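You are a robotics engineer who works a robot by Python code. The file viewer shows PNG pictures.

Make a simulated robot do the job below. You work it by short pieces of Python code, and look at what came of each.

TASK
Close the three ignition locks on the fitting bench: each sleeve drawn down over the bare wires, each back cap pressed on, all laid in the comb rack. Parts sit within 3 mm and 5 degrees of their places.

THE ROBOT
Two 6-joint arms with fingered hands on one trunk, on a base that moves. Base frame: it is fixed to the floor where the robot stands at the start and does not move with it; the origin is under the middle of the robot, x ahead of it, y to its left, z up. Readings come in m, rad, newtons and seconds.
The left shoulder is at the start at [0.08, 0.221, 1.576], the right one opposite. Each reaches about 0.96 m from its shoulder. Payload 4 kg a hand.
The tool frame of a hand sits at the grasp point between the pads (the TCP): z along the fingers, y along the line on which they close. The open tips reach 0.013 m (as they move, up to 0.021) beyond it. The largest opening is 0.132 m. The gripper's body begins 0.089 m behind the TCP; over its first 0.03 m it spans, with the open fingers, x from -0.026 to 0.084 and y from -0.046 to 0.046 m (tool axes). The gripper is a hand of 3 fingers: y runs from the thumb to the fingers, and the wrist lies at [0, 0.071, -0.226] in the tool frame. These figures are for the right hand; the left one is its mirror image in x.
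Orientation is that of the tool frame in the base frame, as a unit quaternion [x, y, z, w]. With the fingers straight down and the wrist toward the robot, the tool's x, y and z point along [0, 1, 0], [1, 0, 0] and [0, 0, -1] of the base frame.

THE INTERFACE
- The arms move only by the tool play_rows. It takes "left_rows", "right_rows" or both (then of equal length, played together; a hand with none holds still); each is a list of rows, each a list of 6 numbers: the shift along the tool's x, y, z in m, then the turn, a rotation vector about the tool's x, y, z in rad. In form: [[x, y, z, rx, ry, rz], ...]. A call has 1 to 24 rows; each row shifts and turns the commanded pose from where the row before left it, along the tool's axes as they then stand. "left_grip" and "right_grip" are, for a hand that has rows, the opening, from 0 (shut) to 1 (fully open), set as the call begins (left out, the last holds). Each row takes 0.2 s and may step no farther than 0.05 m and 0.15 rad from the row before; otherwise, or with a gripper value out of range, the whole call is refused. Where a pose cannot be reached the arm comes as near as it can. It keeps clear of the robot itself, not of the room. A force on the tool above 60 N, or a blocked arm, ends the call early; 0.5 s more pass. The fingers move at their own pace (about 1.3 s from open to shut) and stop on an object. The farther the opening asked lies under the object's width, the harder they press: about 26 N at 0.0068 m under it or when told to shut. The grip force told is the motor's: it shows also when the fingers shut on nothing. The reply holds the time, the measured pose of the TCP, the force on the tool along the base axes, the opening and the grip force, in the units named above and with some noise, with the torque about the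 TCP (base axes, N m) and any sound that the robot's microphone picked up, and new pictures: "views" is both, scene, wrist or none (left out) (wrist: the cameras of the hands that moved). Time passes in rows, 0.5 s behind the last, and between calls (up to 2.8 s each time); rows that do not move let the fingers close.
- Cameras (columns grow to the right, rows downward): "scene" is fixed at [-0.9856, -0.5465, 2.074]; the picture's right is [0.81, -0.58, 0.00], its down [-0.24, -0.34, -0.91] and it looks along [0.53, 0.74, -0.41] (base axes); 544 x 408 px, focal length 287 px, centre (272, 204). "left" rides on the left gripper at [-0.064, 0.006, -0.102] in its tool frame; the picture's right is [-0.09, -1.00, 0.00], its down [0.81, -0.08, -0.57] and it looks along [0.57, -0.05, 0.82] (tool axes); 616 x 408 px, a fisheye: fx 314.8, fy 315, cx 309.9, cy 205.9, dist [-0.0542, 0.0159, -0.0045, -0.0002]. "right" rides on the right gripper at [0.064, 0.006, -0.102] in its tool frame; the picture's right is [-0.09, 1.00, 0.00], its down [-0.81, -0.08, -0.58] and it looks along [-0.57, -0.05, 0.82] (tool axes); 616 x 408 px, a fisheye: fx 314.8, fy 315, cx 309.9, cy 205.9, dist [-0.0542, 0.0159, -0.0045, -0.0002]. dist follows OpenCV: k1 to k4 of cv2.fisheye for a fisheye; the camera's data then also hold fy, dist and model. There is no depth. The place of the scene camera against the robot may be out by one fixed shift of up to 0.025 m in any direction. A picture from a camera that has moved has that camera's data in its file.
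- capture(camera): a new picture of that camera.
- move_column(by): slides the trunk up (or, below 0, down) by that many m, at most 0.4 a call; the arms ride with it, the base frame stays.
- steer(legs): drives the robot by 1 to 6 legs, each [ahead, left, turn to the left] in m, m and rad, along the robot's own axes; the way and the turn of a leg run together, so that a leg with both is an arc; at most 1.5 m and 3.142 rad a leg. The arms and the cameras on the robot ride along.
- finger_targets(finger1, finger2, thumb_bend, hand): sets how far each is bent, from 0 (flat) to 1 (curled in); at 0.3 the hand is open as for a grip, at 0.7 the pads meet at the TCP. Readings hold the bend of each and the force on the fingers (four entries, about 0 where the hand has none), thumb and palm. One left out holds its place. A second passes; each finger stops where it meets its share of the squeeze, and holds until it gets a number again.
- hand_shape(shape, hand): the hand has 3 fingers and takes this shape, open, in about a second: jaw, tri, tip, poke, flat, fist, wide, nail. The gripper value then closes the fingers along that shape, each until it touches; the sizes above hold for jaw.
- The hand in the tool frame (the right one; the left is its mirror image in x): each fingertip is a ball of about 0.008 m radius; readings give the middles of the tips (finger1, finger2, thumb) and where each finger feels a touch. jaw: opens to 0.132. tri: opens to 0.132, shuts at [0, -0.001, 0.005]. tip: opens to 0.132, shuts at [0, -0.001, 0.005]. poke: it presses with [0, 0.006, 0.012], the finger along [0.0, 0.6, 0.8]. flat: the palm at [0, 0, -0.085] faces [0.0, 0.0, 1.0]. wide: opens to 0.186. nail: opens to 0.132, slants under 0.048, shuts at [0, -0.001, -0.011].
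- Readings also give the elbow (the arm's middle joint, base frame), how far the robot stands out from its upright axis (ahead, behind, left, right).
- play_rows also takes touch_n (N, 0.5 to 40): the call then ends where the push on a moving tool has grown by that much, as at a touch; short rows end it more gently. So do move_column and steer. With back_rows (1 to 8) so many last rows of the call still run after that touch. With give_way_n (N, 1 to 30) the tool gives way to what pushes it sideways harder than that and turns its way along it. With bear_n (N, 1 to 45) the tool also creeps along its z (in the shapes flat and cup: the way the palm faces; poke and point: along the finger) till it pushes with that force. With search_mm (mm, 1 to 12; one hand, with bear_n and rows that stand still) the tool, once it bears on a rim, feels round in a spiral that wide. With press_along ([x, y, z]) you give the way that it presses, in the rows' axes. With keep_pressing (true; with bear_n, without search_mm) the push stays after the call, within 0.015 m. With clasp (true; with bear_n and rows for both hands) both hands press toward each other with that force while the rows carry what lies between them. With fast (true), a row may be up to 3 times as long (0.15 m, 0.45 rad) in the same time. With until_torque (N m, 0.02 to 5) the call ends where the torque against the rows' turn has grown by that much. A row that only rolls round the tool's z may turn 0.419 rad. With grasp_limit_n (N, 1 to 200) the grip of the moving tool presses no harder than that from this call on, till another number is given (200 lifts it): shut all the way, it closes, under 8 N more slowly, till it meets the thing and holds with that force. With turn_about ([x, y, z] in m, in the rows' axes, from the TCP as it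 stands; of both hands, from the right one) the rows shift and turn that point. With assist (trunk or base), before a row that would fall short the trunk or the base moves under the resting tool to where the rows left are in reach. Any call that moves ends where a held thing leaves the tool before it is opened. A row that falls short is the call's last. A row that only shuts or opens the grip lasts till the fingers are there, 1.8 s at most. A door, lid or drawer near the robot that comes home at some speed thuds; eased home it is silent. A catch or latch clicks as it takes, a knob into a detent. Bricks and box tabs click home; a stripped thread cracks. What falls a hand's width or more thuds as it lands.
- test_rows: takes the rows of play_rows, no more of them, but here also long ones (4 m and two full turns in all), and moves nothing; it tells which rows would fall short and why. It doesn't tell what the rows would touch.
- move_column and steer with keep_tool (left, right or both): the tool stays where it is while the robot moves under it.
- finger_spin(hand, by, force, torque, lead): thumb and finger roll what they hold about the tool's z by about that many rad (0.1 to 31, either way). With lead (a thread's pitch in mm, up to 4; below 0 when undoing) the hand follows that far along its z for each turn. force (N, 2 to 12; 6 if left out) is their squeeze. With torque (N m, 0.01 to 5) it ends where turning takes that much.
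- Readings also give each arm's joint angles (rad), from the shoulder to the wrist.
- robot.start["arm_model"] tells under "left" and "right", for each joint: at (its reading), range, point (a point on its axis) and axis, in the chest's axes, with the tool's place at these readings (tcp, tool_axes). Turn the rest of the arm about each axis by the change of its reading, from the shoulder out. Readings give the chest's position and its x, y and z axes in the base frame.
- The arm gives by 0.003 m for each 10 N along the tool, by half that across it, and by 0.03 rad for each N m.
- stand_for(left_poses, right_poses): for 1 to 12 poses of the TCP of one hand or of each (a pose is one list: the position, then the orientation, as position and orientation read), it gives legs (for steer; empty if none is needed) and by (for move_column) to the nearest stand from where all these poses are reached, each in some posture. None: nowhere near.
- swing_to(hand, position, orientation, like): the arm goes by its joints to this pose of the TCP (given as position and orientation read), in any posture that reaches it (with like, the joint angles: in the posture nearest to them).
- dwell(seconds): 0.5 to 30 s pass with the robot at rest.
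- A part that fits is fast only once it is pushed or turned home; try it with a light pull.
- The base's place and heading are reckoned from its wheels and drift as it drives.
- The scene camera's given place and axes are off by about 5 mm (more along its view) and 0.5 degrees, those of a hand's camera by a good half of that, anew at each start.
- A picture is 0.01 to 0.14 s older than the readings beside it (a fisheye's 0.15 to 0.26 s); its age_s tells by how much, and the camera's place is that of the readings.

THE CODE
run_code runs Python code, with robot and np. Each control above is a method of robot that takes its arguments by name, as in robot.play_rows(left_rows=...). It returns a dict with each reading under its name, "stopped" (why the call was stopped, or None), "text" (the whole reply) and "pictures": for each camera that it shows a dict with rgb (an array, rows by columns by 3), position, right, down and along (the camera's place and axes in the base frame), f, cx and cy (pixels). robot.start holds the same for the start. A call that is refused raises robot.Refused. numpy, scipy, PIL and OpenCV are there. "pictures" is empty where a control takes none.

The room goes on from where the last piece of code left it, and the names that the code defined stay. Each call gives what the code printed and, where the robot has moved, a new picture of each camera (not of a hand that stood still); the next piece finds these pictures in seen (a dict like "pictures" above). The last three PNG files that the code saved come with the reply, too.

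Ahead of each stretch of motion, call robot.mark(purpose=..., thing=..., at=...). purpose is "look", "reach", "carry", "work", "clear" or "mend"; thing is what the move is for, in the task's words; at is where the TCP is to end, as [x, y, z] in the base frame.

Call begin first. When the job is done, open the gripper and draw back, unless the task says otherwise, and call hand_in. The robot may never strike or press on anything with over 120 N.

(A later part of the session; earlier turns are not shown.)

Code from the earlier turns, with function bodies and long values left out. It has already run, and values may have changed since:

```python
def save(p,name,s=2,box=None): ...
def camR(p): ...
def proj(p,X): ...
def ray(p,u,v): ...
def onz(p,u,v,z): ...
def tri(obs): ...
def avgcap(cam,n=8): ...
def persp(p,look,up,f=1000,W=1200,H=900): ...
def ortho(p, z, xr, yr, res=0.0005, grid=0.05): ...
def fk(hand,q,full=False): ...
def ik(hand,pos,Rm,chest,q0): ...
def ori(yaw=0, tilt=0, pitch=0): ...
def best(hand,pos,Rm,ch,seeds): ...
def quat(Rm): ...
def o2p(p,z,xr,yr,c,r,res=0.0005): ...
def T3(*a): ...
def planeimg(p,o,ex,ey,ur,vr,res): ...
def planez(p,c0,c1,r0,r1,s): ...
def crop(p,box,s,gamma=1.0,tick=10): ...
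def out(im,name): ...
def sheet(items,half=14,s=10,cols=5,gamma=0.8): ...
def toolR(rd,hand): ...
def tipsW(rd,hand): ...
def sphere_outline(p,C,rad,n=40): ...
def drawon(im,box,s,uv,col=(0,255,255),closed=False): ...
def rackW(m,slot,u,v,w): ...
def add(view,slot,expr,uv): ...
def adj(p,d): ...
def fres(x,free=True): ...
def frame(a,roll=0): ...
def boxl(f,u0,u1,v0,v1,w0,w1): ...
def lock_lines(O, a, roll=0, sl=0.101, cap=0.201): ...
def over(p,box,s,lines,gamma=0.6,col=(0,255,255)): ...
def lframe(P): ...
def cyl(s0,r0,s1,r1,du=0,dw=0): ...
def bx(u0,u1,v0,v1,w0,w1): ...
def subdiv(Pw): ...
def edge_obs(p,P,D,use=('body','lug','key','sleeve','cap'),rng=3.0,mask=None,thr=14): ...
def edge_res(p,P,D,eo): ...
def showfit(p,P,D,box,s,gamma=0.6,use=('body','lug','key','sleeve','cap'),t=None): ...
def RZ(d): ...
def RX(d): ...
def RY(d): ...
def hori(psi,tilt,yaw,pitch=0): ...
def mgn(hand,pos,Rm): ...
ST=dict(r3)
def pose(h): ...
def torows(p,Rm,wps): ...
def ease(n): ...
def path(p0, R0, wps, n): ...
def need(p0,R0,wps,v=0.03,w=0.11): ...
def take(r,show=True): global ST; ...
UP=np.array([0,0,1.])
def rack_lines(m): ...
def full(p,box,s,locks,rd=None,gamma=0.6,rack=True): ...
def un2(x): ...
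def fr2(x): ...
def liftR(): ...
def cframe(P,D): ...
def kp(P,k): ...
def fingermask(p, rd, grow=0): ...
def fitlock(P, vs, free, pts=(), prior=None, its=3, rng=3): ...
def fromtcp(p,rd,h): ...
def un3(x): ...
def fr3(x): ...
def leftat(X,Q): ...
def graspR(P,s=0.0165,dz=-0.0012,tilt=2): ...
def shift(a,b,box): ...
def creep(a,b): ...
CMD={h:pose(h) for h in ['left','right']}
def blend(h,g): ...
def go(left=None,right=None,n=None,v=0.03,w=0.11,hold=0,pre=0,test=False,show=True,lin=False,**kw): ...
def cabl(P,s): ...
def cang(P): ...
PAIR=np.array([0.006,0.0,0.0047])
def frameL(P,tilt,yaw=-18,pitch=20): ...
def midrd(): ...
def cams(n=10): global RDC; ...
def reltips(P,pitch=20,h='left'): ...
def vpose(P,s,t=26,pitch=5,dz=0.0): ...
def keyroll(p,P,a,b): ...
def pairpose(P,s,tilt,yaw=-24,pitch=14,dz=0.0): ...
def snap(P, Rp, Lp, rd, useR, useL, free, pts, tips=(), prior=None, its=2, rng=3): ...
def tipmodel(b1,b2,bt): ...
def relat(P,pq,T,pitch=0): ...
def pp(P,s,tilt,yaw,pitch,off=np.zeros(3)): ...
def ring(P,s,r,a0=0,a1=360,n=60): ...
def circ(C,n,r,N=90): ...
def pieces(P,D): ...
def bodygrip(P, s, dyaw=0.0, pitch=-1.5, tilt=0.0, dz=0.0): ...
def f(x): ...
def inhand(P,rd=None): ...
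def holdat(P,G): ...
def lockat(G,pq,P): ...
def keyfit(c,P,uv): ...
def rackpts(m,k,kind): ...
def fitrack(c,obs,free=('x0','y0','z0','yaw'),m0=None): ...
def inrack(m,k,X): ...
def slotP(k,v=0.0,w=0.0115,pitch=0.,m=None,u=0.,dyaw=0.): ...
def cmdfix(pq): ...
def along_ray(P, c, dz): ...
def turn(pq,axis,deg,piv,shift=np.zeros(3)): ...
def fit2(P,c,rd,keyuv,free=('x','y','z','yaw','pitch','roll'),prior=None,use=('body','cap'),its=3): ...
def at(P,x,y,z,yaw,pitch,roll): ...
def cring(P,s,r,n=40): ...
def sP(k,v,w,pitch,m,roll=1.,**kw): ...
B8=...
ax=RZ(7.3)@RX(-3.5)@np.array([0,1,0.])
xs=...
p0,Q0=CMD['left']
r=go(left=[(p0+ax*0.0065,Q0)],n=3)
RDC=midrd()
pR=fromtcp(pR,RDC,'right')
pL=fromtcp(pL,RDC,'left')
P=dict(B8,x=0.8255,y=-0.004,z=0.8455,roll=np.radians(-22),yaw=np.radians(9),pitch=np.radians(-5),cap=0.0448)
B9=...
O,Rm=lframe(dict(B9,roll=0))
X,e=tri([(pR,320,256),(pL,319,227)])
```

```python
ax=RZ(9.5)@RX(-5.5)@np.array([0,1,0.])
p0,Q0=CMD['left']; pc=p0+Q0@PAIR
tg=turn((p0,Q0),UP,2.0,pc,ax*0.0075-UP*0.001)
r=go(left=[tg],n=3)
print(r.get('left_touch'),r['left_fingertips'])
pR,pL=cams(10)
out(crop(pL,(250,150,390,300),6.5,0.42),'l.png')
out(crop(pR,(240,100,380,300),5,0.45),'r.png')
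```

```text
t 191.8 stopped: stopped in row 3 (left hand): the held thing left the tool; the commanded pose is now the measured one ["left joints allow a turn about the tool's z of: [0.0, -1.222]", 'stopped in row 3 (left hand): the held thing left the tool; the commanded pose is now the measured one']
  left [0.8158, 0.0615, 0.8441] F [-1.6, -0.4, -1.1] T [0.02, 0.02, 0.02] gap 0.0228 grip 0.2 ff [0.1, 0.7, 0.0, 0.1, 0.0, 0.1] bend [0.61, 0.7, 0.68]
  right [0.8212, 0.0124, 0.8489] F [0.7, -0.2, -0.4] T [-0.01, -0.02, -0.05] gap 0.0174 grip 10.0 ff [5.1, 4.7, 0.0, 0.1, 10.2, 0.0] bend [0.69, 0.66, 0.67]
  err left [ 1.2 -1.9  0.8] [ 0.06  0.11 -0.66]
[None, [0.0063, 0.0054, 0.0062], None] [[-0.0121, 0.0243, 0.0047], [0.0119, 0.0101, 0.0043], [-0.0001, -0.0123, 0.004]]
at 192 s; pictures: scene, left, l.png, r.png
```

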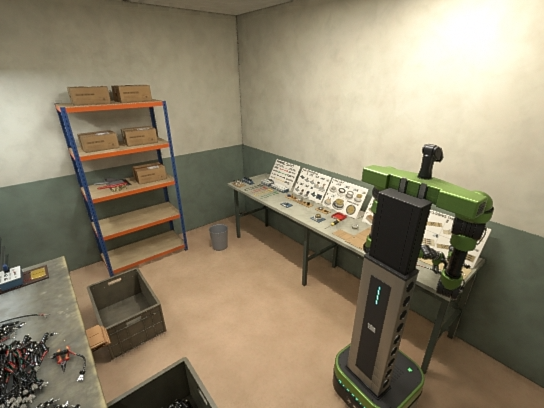

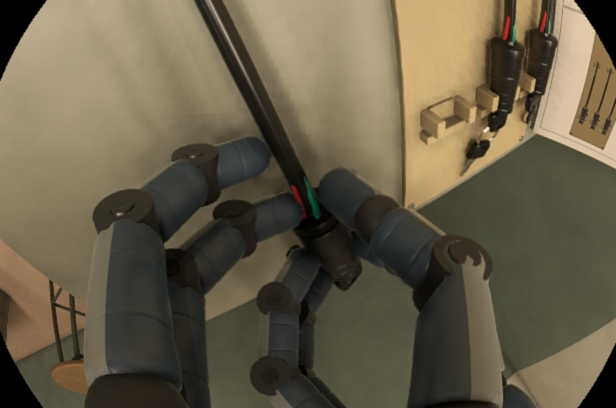

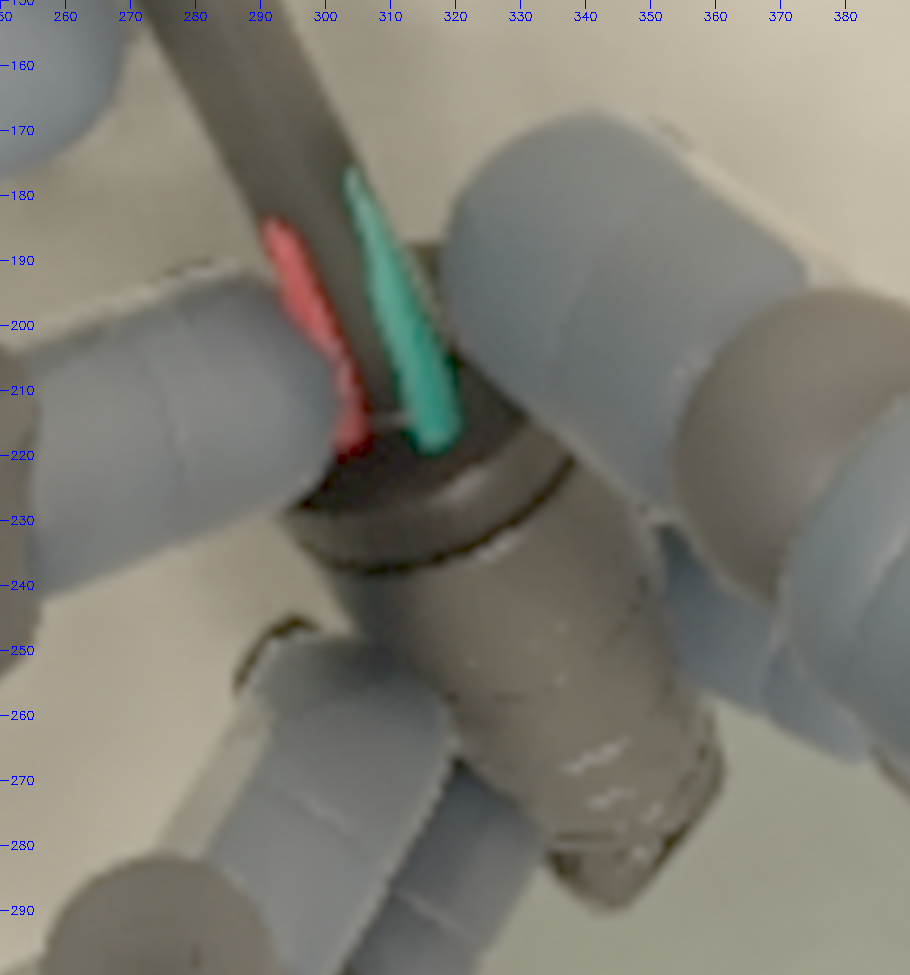

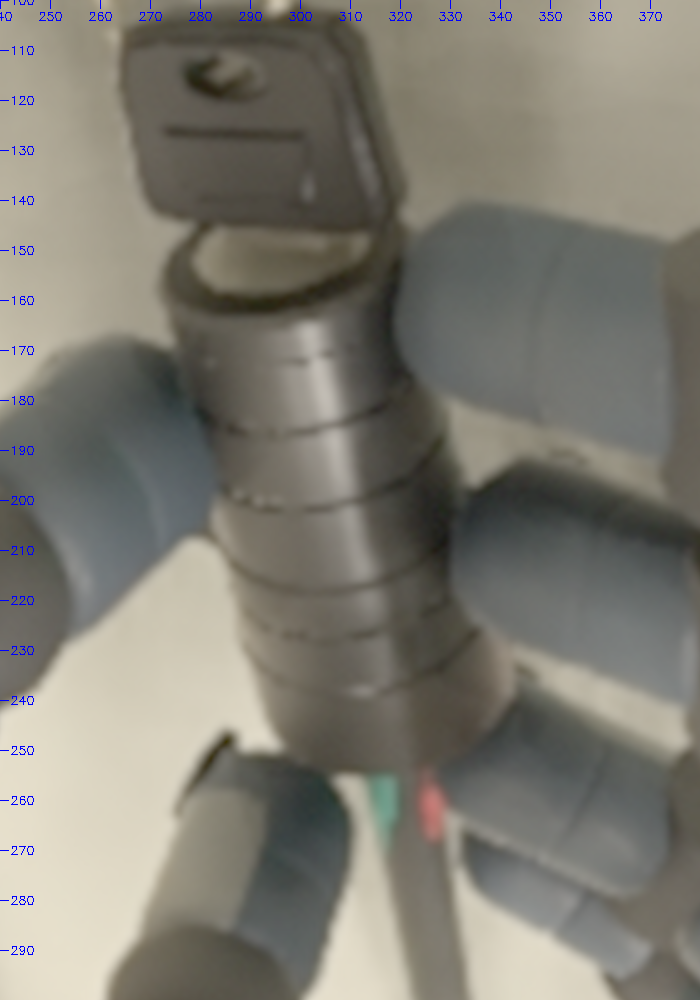

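```python
p0,Q0=CMD['left']
ax2=RZ(4)@RX(-4.5)@np.array([0,1,0.])
xs=[(1.5,0),(2.8,0.1),(3.3,0.9),(3.8,1.7),(4.5,2.5),(5.4,3.1),(6.6,3.3),(7.9,3.3),(9.2,3.3),(10.4,3.3),(11.5,3.3),(12.5,3.3)]
robot.mark(purpose='work',thing='back cap of the third ignition lock',at=(p0-ax2*0.008+UP*0.003).tolist())
r=go(left=[(p0-ax2*x/1000+UP*z/1000,Q0) for x,z in xs],lin=True,n=len(xs),touch_n=12)
print(r.get('left_touch'),r['left_fingertips'])
pR,pL=cams()
out(crop(pL,(250,150,390,300),6.5,0.42),'l.png')
out(crop(pR,(240,100,380,300),5,0.45),'r.png')
```

```text
t 194.8 stopped: None ["left joints allow a turn about the tool's z of: [0.0, -0.873]"]
  left [0.8174, 0.0514, 0.8458] F [-0.9, 9.3, -1.5] T [0.09, 0.0, -0.1] gap 0.0235 grip 4.7 ff [1.0, 8.4, 0.0, 0.0, 0.0, 0.0] bend [0.6, 0.66, 0.68]
  right [0.8214, 0.0096, 0.8489] F [1.7, -9.0, 1.2] T [-0.06, 0.02, 0.04] gap 0.017 grip 11.4 ff [4.7, 6.7, 0.0, 0.1, 10.4, 0.0] bend [0.69, 0.66, 0.67]
  err left [ 0.7  2.3 -2.6] [ 0.49 -0.   -0.3 ]
[[-0.014, 0.0181, 0.0074], [0.0157, 0.0119, 0.0094], None] [[-0.0126, 0.0245, 0.0066], [0.0122, 0.0142, 0.0049], [-0.0001, -0.0123, 0.004]]
at 195 s; pictures: scene, left, l.png, r.png
```

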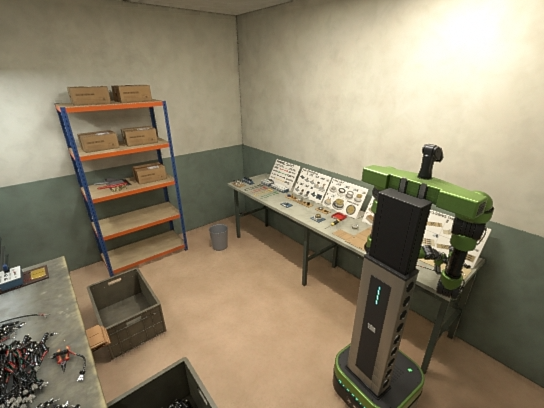

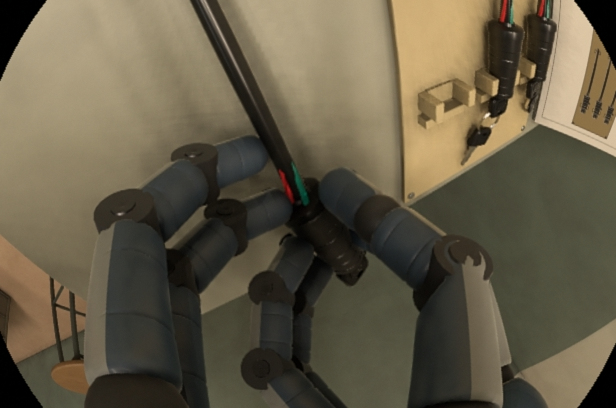

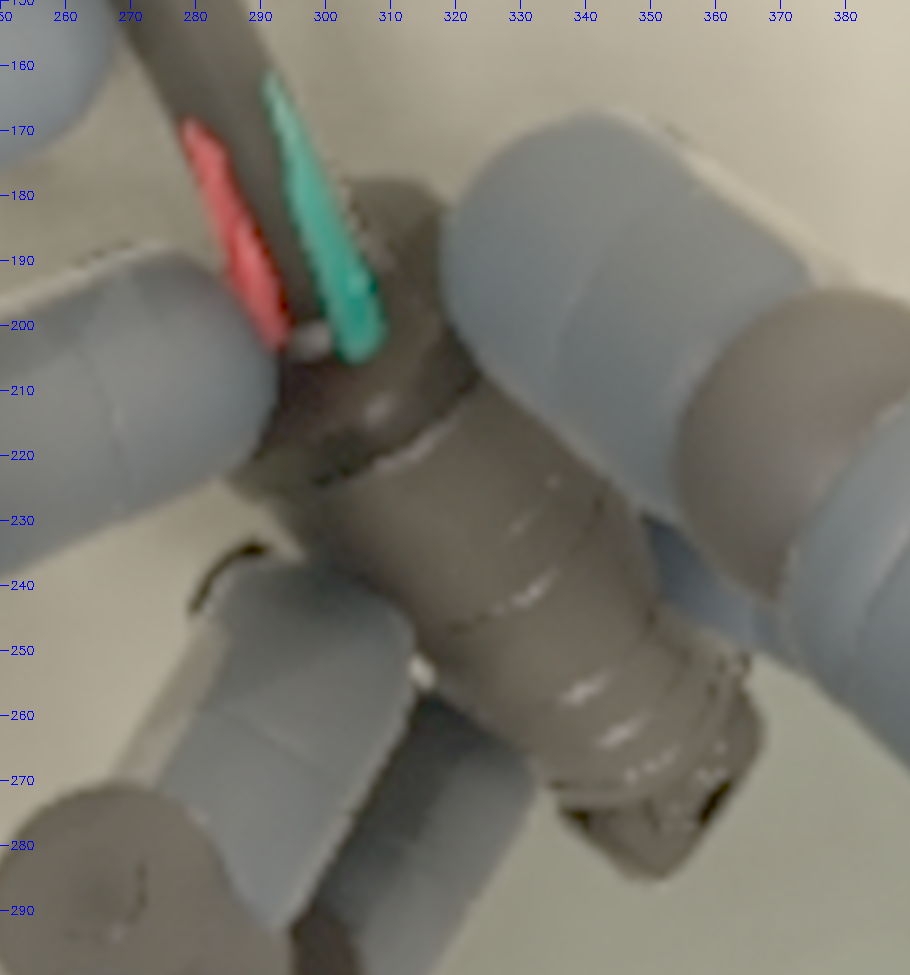

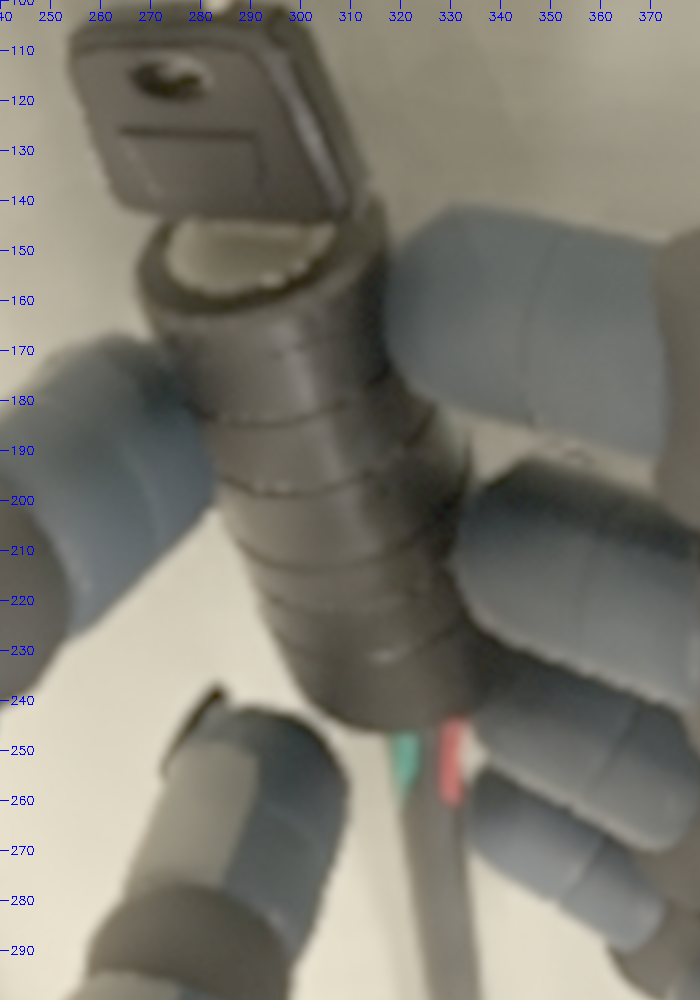

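```python
p0,Q0=CMD['left']
tg=(p0+ax*0.02-UP*0.001,Q0)
robot.mark(purpose='mend',thing='third ignition lock (slipped in the grip)',at=tg[0].tolist())
r=go(left=[tg],n=4)
print(r.get('left_touch'),r['left_fingertips'],r.get('right_touch'),r['right_fingertips'])
CMD['right']=pose('right')
pR,pL=cams(10)
out(crop(pL,(250,150,390,310),6,0.42),'l.png')
out(crop(pR,(240,90,380,290),5,0.45),'r.png')
```

```text
t 196.6 stopped: None ["left joints allow a turn about the tool's z of: [0.175, -1.222]"]
  left [0.8146, 0.0678, 0.8446] F [-0.4, 0.2, 1.0] T [-0.02, 0.01, -0.02] gap 0.0239 grip 0.7 ff [0.2, 0.1, 0.1, 0.0, 0.1, 0.0] bend [0.6, 0.69, 0.68]
  right [0.8214, 0.0113, 0.8477] F [0.0, -0.3, -0.8] T [0.0, 0.0, -0.05] gap 0.0172 grip 9.0 ff [4.6, 4.5, 0.1, 0.0, 9.4, 0.1] bend [0.69, 0.66, 0.67]
  err left [ 1.2 -0.9 -0.9] [-0.08  0.11  0.07]
None [[-0.0114, 0.0252, 0.005], [0.0114, 0.0107, 0.0041], [-0.0001, -0.0123, 0.004]] [[0.0114, 0.0053, 0.0042], [-0.0123, 0.0108, 0.0044], [0.0011, -0.0116, 0.007]] [[0.0119, 0.0116, 0.0032], [-0.0124, 0.0151, 0.0027], [-0.0005, -0.0176, 0.0059]]
at 197 s; pictures: scene, left, l.png, r.png
```

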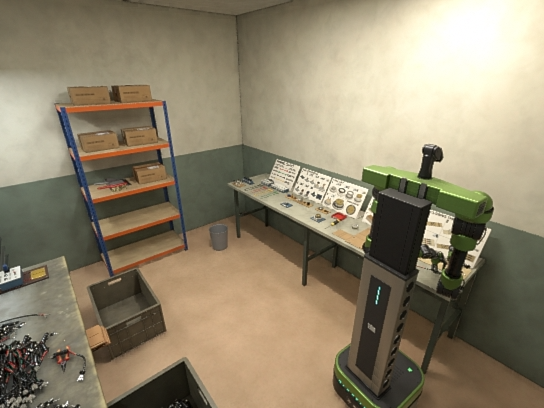

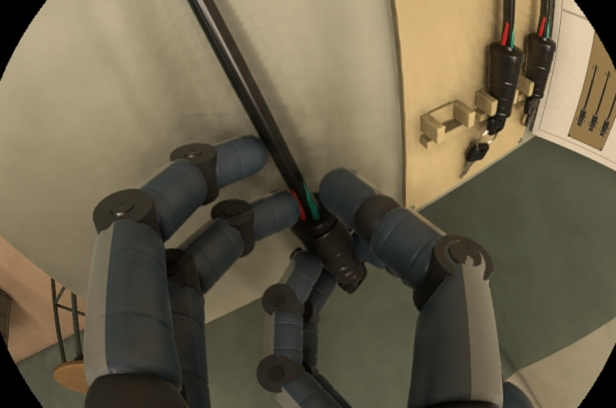

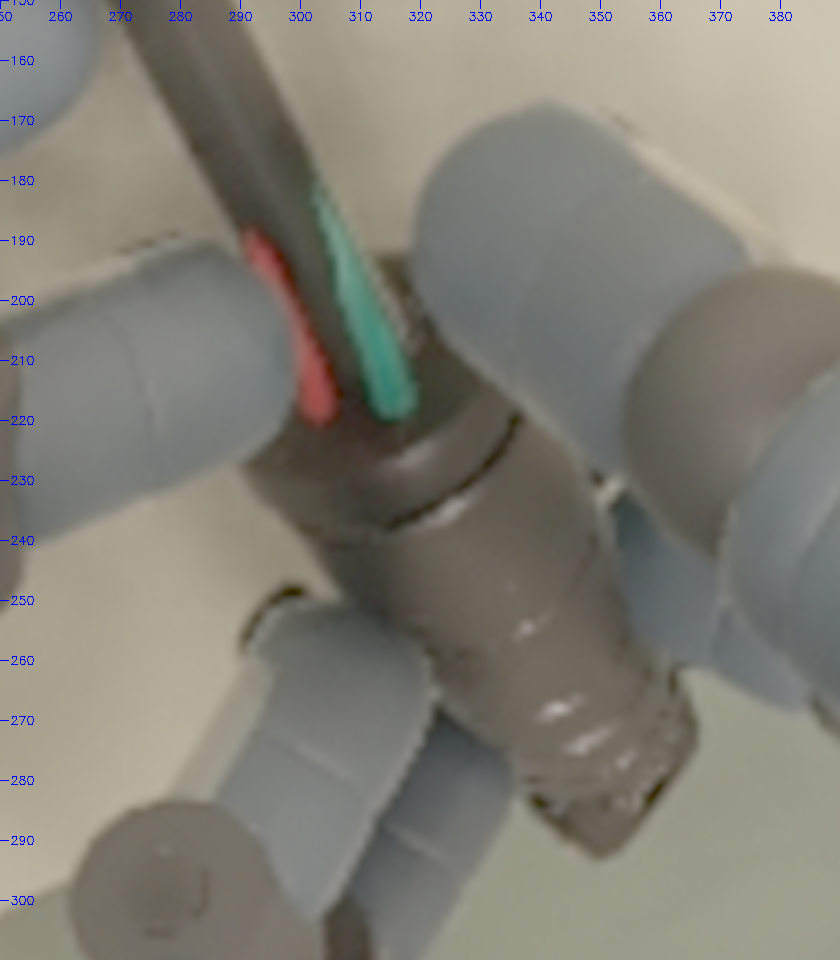

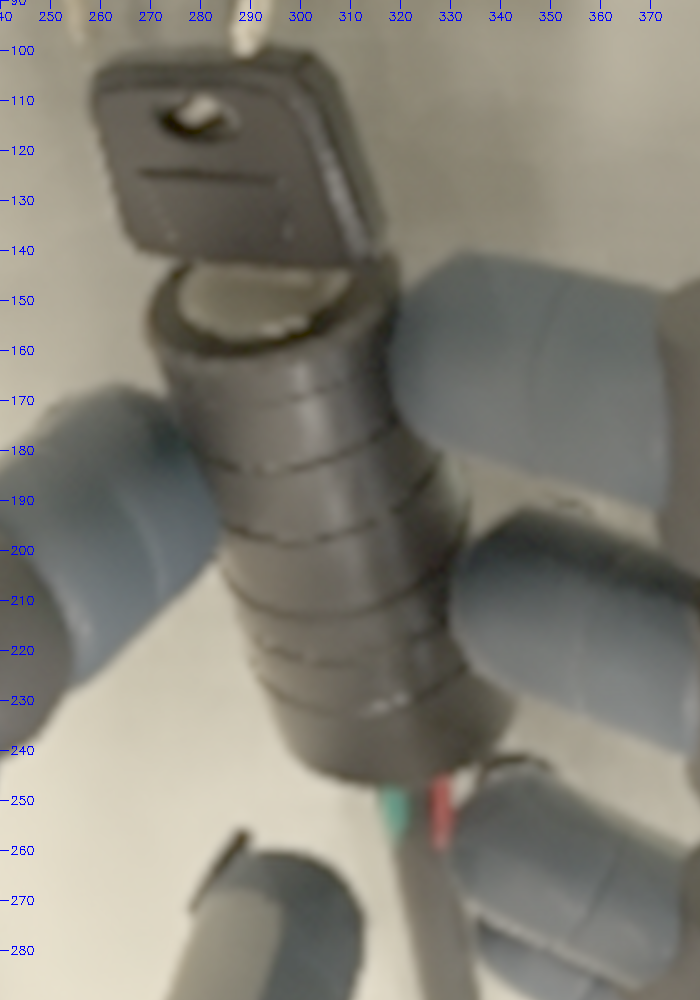

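```python
B10=fit2(dict(B9,pitch=np.radians(-11),roll=np.radians(-26),y=-0.006),pR,RDC,[(267.5,124.5),(295.5,126.5),(274.5,137.5),(298,139)],prior=dict(roll=0.3,z=0.0015,pitch=0.08),use=('body',))
O,Rm=lframe(dict(B10,roll=0)); print('right',(tipsW(RDC,'right')-O)@Rm*1000)
X,e=tri([(pR,295,162),(pL,356,282)]); print((X-O)@Rm*1000,e)
X,e=tri([(pR,319,247),(pL,323,234)]); print((X-O)@Rm*1000,e)
out(full(pR,(240,90,380,290),5,[B10],RDC,gamma=0.45,rack=False),'r.png')
G=inhand(B10)
for ro in (-25,-18,-12):
    S=at(B10,0.8255,-0.004,0.8152,8.5,-2,ro); pq=holdat(S,G)
    print(ro,round(mgn('right',*pq),3),(pq[0]+np.array(ST['right_fingertips'])@pq[1].T)[:,2],np.degrees(np.arcsin(-pq[1][2,1])),np.degrees(np.arcsin(pq[1][2,0])))
```

```text
{'x': 0.8275, 'y': -0.0063, 'z': 0.8458, 'yaw': 12.6, 'pitch': -10.3, 'roll': -23.9} rms 0.46
right [[-14.7509   8.4095  -1.0262]
 [-15.53    32.2919   4.6319]
 [ 15.7693  17.3893   0.2267]]
[-0.884  -0.4035  7.8766] [array([-0.3,  0. ]), array([-0.2,  0.1])]
[-0.5697 48.0922  9.3774] [array([ 1.6, -0.2]), array([ 1.5, -0.7])]
-25 0.173 [0.8142 0.819  0.8145] 1.5085860401313669 -10.516512915561464
-18 0.184 [0.8124 0.8171 0.8165] 8.452648629130877 -11.247466847699965
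-12 0.202 [0.8109 0.8154 0.8181] 14.40615740163805 -11.716853104740348
at 197 s; pictures: r.png
```

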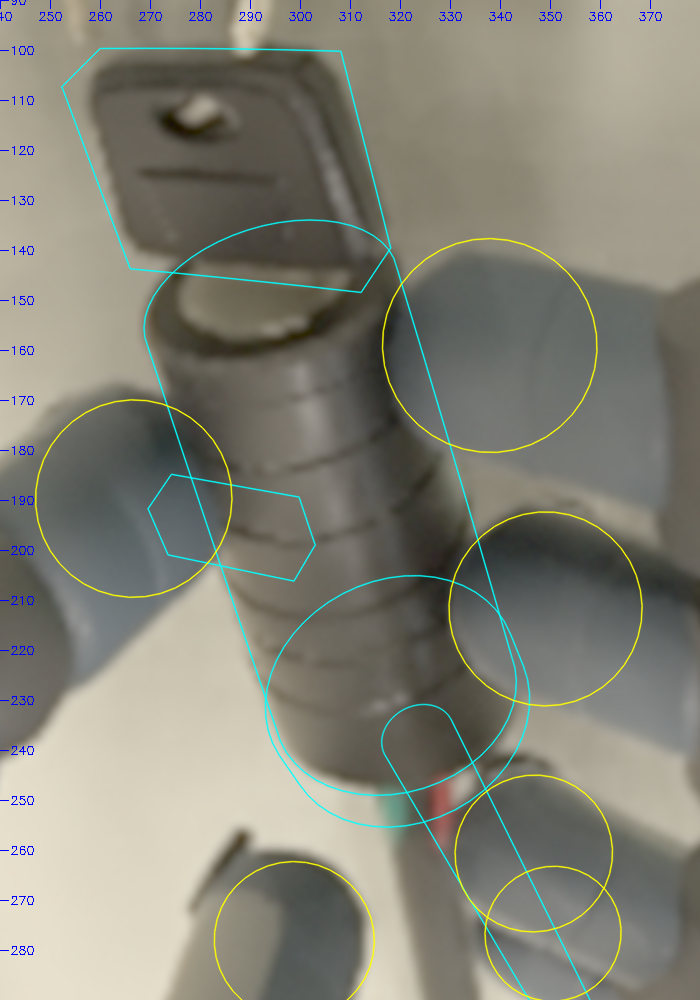

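```python
S=at(B10,0.8255,-0.004,0.8152,8.5,-2,-15); pq=holdat(S,G)
pl,Ql=CMD['left']
robot.mark(purpose='mend',thing='third ignition lock (set down to grip it squarely)',at=pq[0].tolist())
r=go(left=[(pl+ax*0.008+UP*0.002,Ql)],right=[pq],n=7,pre=1,left_grip=0.28)
print(r.get('right_touch'),r['right_fingertips'])
r=take(robot.finger_targets(finger1=0.655,finger2=0.635,thumb_bend=0.62,hand='right'))
pR,pL=cams(10)
out(crop(pL,(230,90,400,290),5,0.42),'l.png')
out(crop(pR,(220,80,400,300),4.5,0.45),'r.png')
```

```text
t 199.0 stopped: None ["left joints allow a turn about the tool's z of: [0.0, -5.934]", "right joints allow a turn about the tool's z of: [2.094, 0.0]"]
  left [0.8124, 0.0756, 0.8454] F [-0.8, -0.3, -0.6] T [-0.03, 0.02, -0.01] gap 0.0361 grip 0.2 ff [0.0, 0.0, 0.0, 0.0, 0.0, 0.0] bend [0.59, 0.59, 0.59]
  right [0.8194, 0.0142, 0.8198] F [0.0, 0.3, 0.4] T [0.02, -0.02, -0.01] gap 0.0172 grip 9.2 ff [4.6, 4.8, 0.1, 0.0, 9.5, 0.0] bend [0.69, 0.66, 0.67]
  err left [ 0.1 -0.8 -1.1] [-0.06  0.09  0.05]
  err right [-0.6  0.8  0.5] [-0.26  0.05  0.26]
[[0.0109, 0.0055, 0.0033], [-0.0119, 0.0097, 0.006], [0.0013, -0.0124, 0.008]] [[0.0119, 0.0116, 0.0032], [-0.0124, 0.0151, 0.0027], [-0.0005, -0.0176, 0.0059]]
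t 200.2 stopped: None []
  left [0.8125, 0.0756, 0.8453] F [0.4, 0.8, 0.0] T [-0.01, -0.03, 0.01] gap 0.0361 grip 0.0 ff [0.0, 0.0, 0.1, 0.0, 0.0, 0.1] bend [0.59, 0.59, 0.59]
  right [0.8192, 0.0142, 0.8197] F [0.3, 0.1, 0.2] T [0.06, 0.0, 0.01] gap 0.0259 grip 0.7 ff [0.2, 0.0, 0.0, 0.0, 0.0, 0.0] bend [0.65, 0.63, 0.62]
at 200 s; pictures: scene, right, left, l.png, r.png
```

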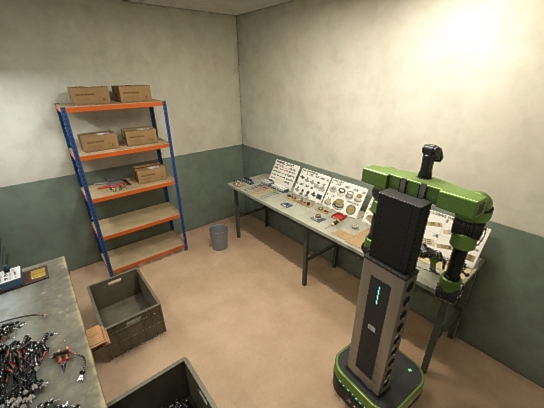

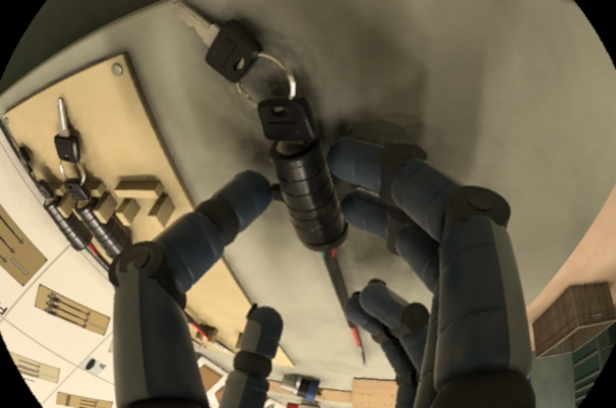

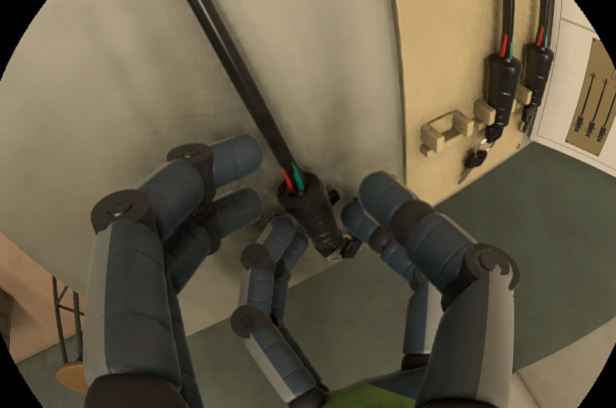

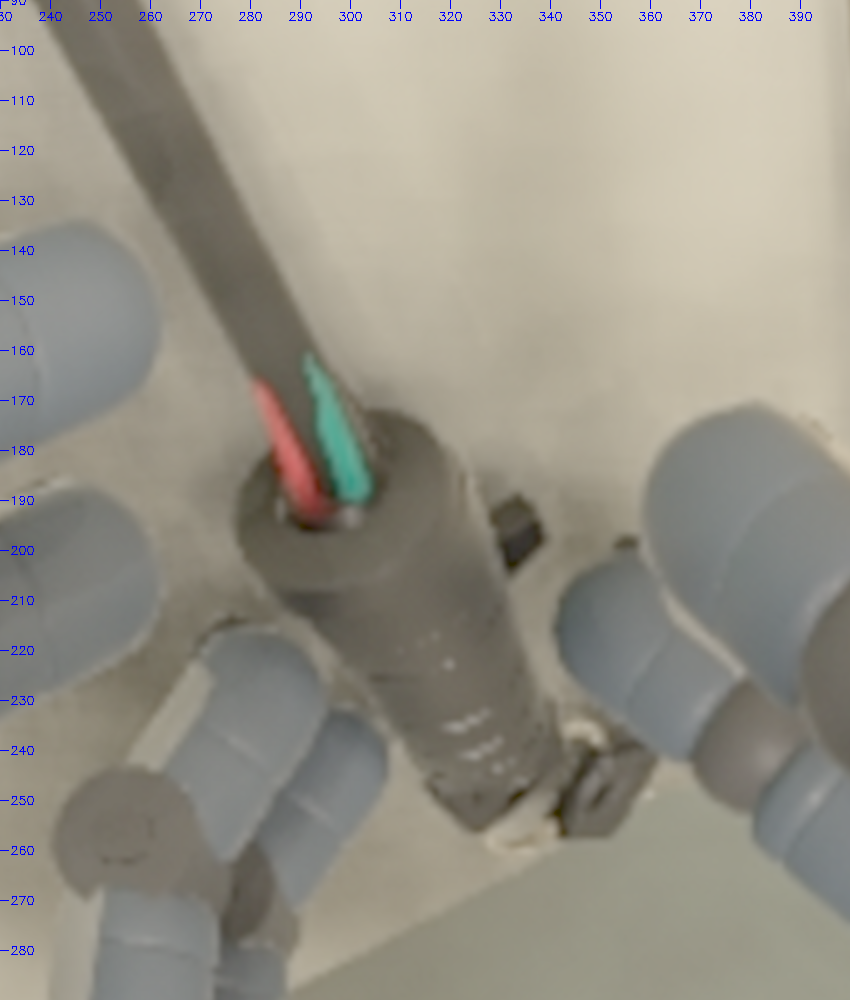

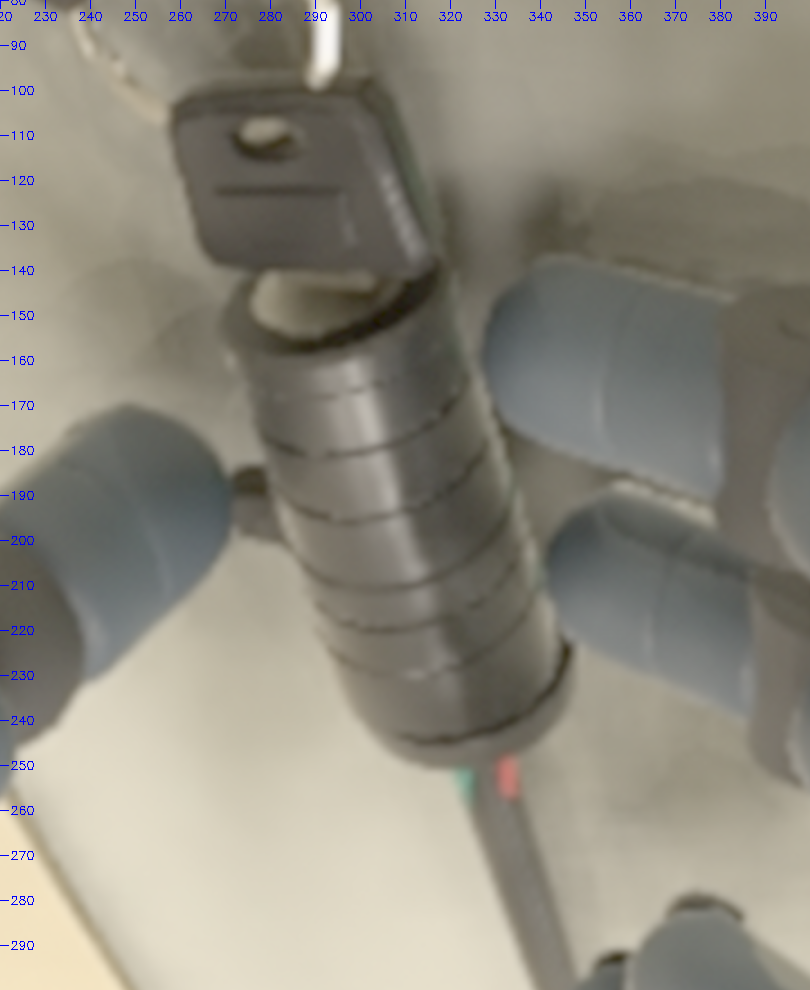

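```python
P=dict(B10,shut=1,x=0.8255,y=-0.004,z=0.8125,pitch=np.radians(1.5),yaw=np.radians(8.5),roll=np.radians(-15),by=0.,bp=np.radians(-3),sl=0.053)
B11,q,cR,cL=snap(P,pR,pL,RDC,('body','cap','sleeve','lug'),('body','cap','sleeve','lug'),['x','y','yaw','roll','by','bp'],[('R','front',294,147.5),('L','lug',335,197)],prior=dict(yaw=0.04),its=3,rng=3)
out(full(cR,(220,80,400,300),4.5,[B11],q,gamma=0.45,rack=False),'r.png'); out(full(cL,(230,90,400,290),5,[B11],q,gamma=0.42,rack=False),'l.png')
dl=np.array(q['left_position'])-CMD['left'][0]; print(dl,cang(B11))
Bf=dict(B11,by=0.,bp=0.,pitch=0.,z=0.8138)
for rt in (4,7):
  gR=bodygrip(Bf,0.0152,0,0,rt,-0.001)
  for t,y,p in [(-6,-24,8),(-10,-24,5),(-12,-24,2),(-10,-22,5),(-14,-22,0)]:
    pq=pairpose(Bf,0.052,t,y,p,-0.0005)
    a=dict(left_rows=torows(*CMD['left'],path(*CMD['left'],[pq],8)),right_rows=torows(*CMD['right'],path(*CMD['right'],[gR],8)))
    print(rt,t,y,p,round(mgn('right',*gR),3),round(mgn('left',*pq),3),(pq[0]+tipmodel(.6,.69,.69)@pq[1].T)[:,2].round(4),robot.test_rows(**a)['text'][:150])
```

```text
{'x': 0.8259, 'y': -0.0043, 'z': 0.8125, 'yaw': 11.2, 'pitch': 1.5, 'roll': -8.1, 'sl': 0.053, 'cap': 0.0448, 'cu': 0.0, 'cw': 0.0, 'by': 2.2, 'bp': 0.7, 'shut': 1.0} rms 0.89 dl [ 0.0005 -0.0016  0.      0.      0.0001  0.0006]
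[ 0.0006 -0.0019 -0.0005] (np.float64(13.22772773505444), np.float64(2.5255091927622355))
4 -6 -24 8 -0.038 0.404 [0.8086 0.8122 0.8166] every row is in reach
left fingertips at the last pose, as now bent (base frame): [[0.795, 0.071, 0.808], [0.79, 0.048, 0.81], [0.845, 0.047, 0.82]]
r
4 -10 -24 5 -0.038 0.343 [0.8075 0.8129 0.8159] every row is in reach
left fingertips at the last pose, as now bent (base frame): [[0.795, 0.071, 0.806], [0.79, 0.048, 0.81], [0.845, 0.047, 0.818]]

4 -12 -24 2 -0.038 0.296 [0.8074 0.8135 0.8152] every row is in reach
left fingertips at the last pose, as now bent (base frame): [[0.794, 0.07, 0.806], [0.79, 0.047, 0.812], [0.845, 0.048, 0.817]]

4 -10 -22 5 -0.038 0.396 [0.8075 0.813  0.8158] every row is in reach
left fingertips at the last pose, as now bent (base frame): [[0.794, 0.07, 0.806], [0.79, 0.047, 0.811], [0.845, 0.048, 0.818]]

4 -14 -22 0 -0.038 0.317 [0.8072 0.8141 0.8146] every row is in reach
left fingertips at the last pose, as now bent (base frame): [[0.793, 0.069, 0.806], [0.79, 0.046, 0.813], [0.845, 0.049, 0.816]]
7 -6 -24 8 -0.089 0.404 [0.8086 0.8122 0.8166] every row is in reach
left fingertips at the last pose, as now bent (base frame): [[0.795, 0.071, 0.808], [0.79, 0.048, 0.81], [0.845, 0.047, 0.82]]
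r
7 -10 -24 5 -0.089 0.343 [0.8075 0.8129 0.8159] every row is in reach
left fingertips at the last pose, as now bent (base frame): [[0.795, 0.071, 0.806], [0.79, 0.048, 0.81], [0.845, 0.047, 0.818]]

7 -12 -24 2 -0.089 0.296 [0.8074 0.8135 0.8152] every row is in reach
left fingertips at the last pose, as now bent (base frame): [[0.794, 0.07, 0.806], [0.79, 0.047, 0.812], [0.845, 0.048, 0.817]]

7 -10 -22 5 -0.089 0.396 [0.8075 0.813  0.8158] every row is in reach
left fingertips at the last pose, as now bent (base frame): [[0.794, 0.07, 0.806], [0.79, 0.047, 0.811], [0.845, 0.048, 0.818]]

7 -14 -22 0 -0.089 0.317 [0.8072 0.8141 0.8146] every row is in reach
left fingertips at the last pose, as now bent (base frame): [[0.793, 0.069, 0.806], [0.79, 0.046, 0.813], [0.845, 0.049, 0.816]]
at 200 s; pictures: scene, r.png, l.png
```

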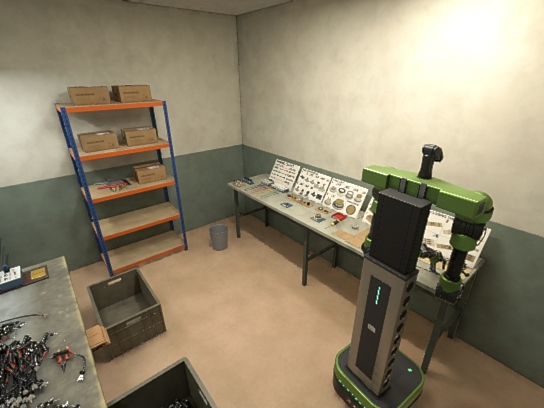

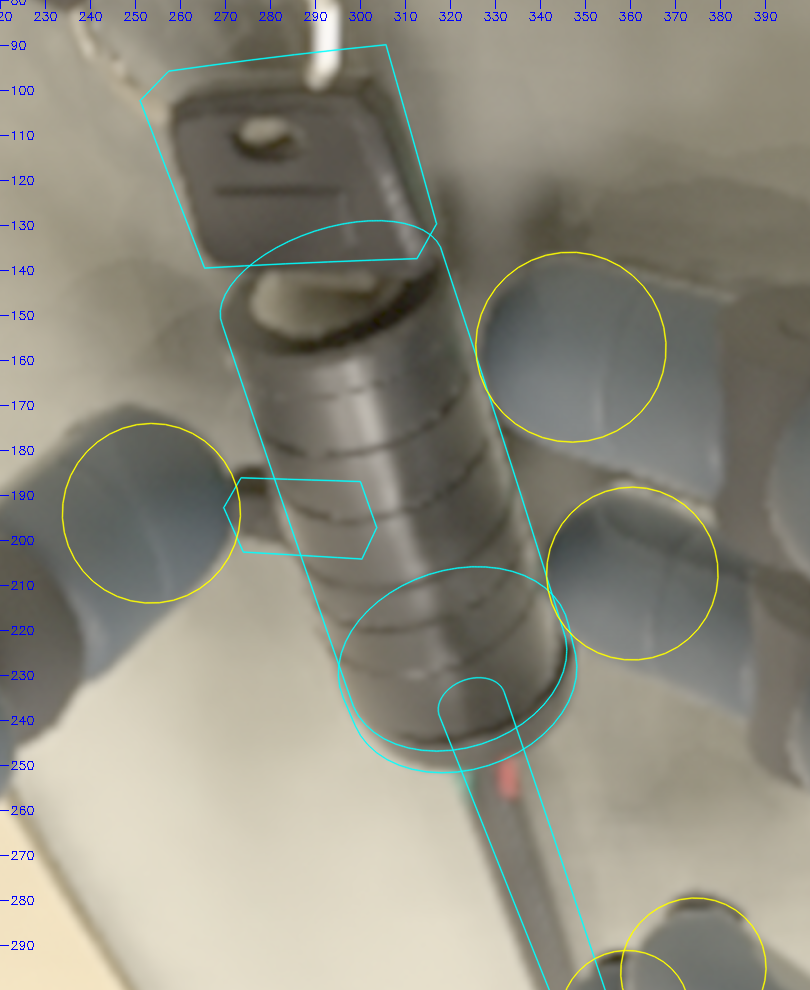

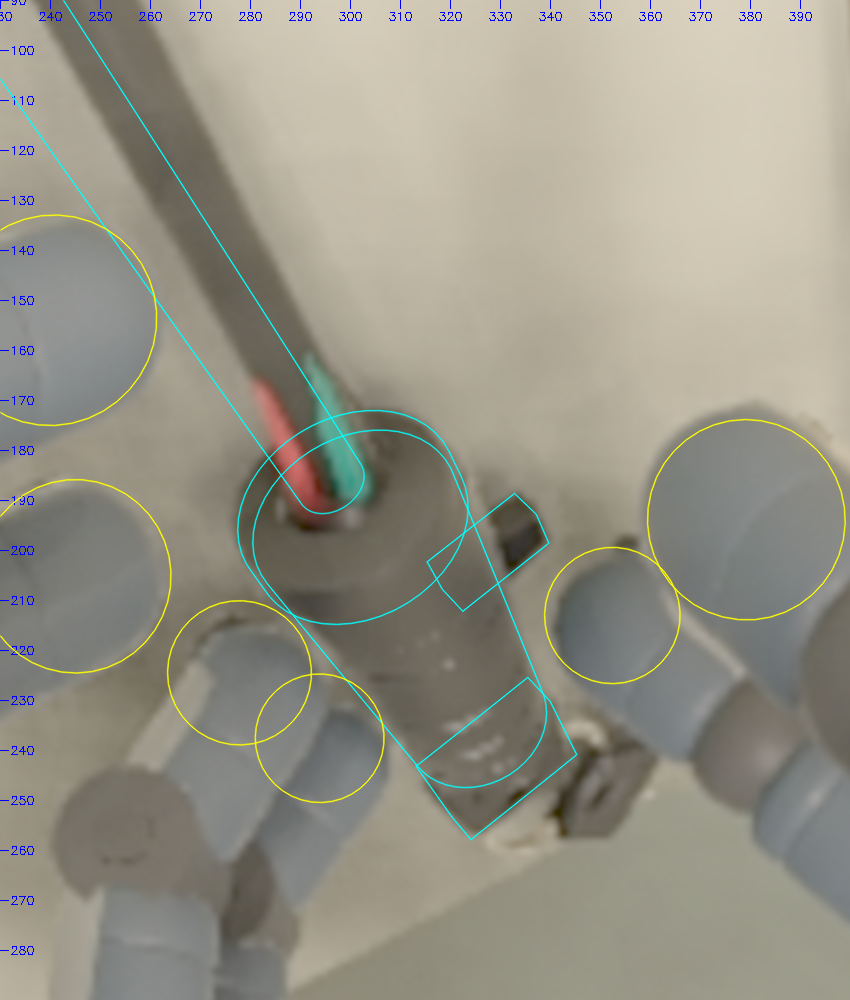

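```python
Bf=dict(B11,x=0.8254,y=-0.0038,yaw=np.radians(10),z=0.8128,pitch=0.,by=0.,bp=0.,roll=np.radians(-10))
O,Rm=lframe(dict(Bf,roll=0)); print((tipsW(RDC,'right')-O)@Rm*1000)
ga=bodygrip(Bf,0.0150,-5,7,6,0.001); ga=(ga[0]-Rm[:,0]*0.0022,ga[1])
gb=bodygrip(Bf,0.0153,-3,-1,3,0.0002); gb=(gb[0]-Rm[:,0]*0.002,gb[1])
for g in (ga,gb): print(mgn('right',*g),(g[0]+np.array(ST['right_fingertips'])@g[1].T-O)@Rm*1000)
r=take(robot.finger_targets(finger1=0.05,hand='left')); print(r['left_fingertips'],tipsW(r,'left'))
```

```text
[[-17.5      9.9002  -3.0263]
 [-20.0699  33.5638   0.9083]
 [ 20.0787  16.2197   8.1592]]
0.14404524637787208 [[-18.5294   4.7168  -1.8189]
 [-21.7661  28.5289   0.3164]
 [ 19.5595  13.3172   5.4251]]
0.08924868604699743 [[-18.194    4.433    0.1596]
 [-21.927   28.2129   1.7813]
 [ 20.2124  14.4468   1.5309]]
t 201.6 stopped: None []
  left [0.8125, 0.0757, 0.8453] F [-0.3, 0.1, 0.1] T [0.01, -0.01, -0.03] gap 0.0742 grip 0.1 ff [0.1, 0.0, 0.0, 0.1, 0.1, 0.0] bend [0.38, 0.59, 0.59]
  right [0.8192, 0.0142, 0.8198] F [-0.1, -0.6, 0.0] T [-0.03, 0.0, 0.0] gap 0.0254 grip 0.1 ff [0.1, 0.1, 0.1, 0.1, 0.0, 0.0] bend [0.65, 0.63, 0.62]
[[-0.012, 0.0609, 0.0045], [0.0118, 0.0257, 0.0048], [0.0002, -0.028, 0.0036]] [[0.765  0.1006 0.8137]
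 [0.7881 0.0697 0.8315]
 [0.8382 0.0679 0.8541]]
at 202 s; pictures: scene, left
```

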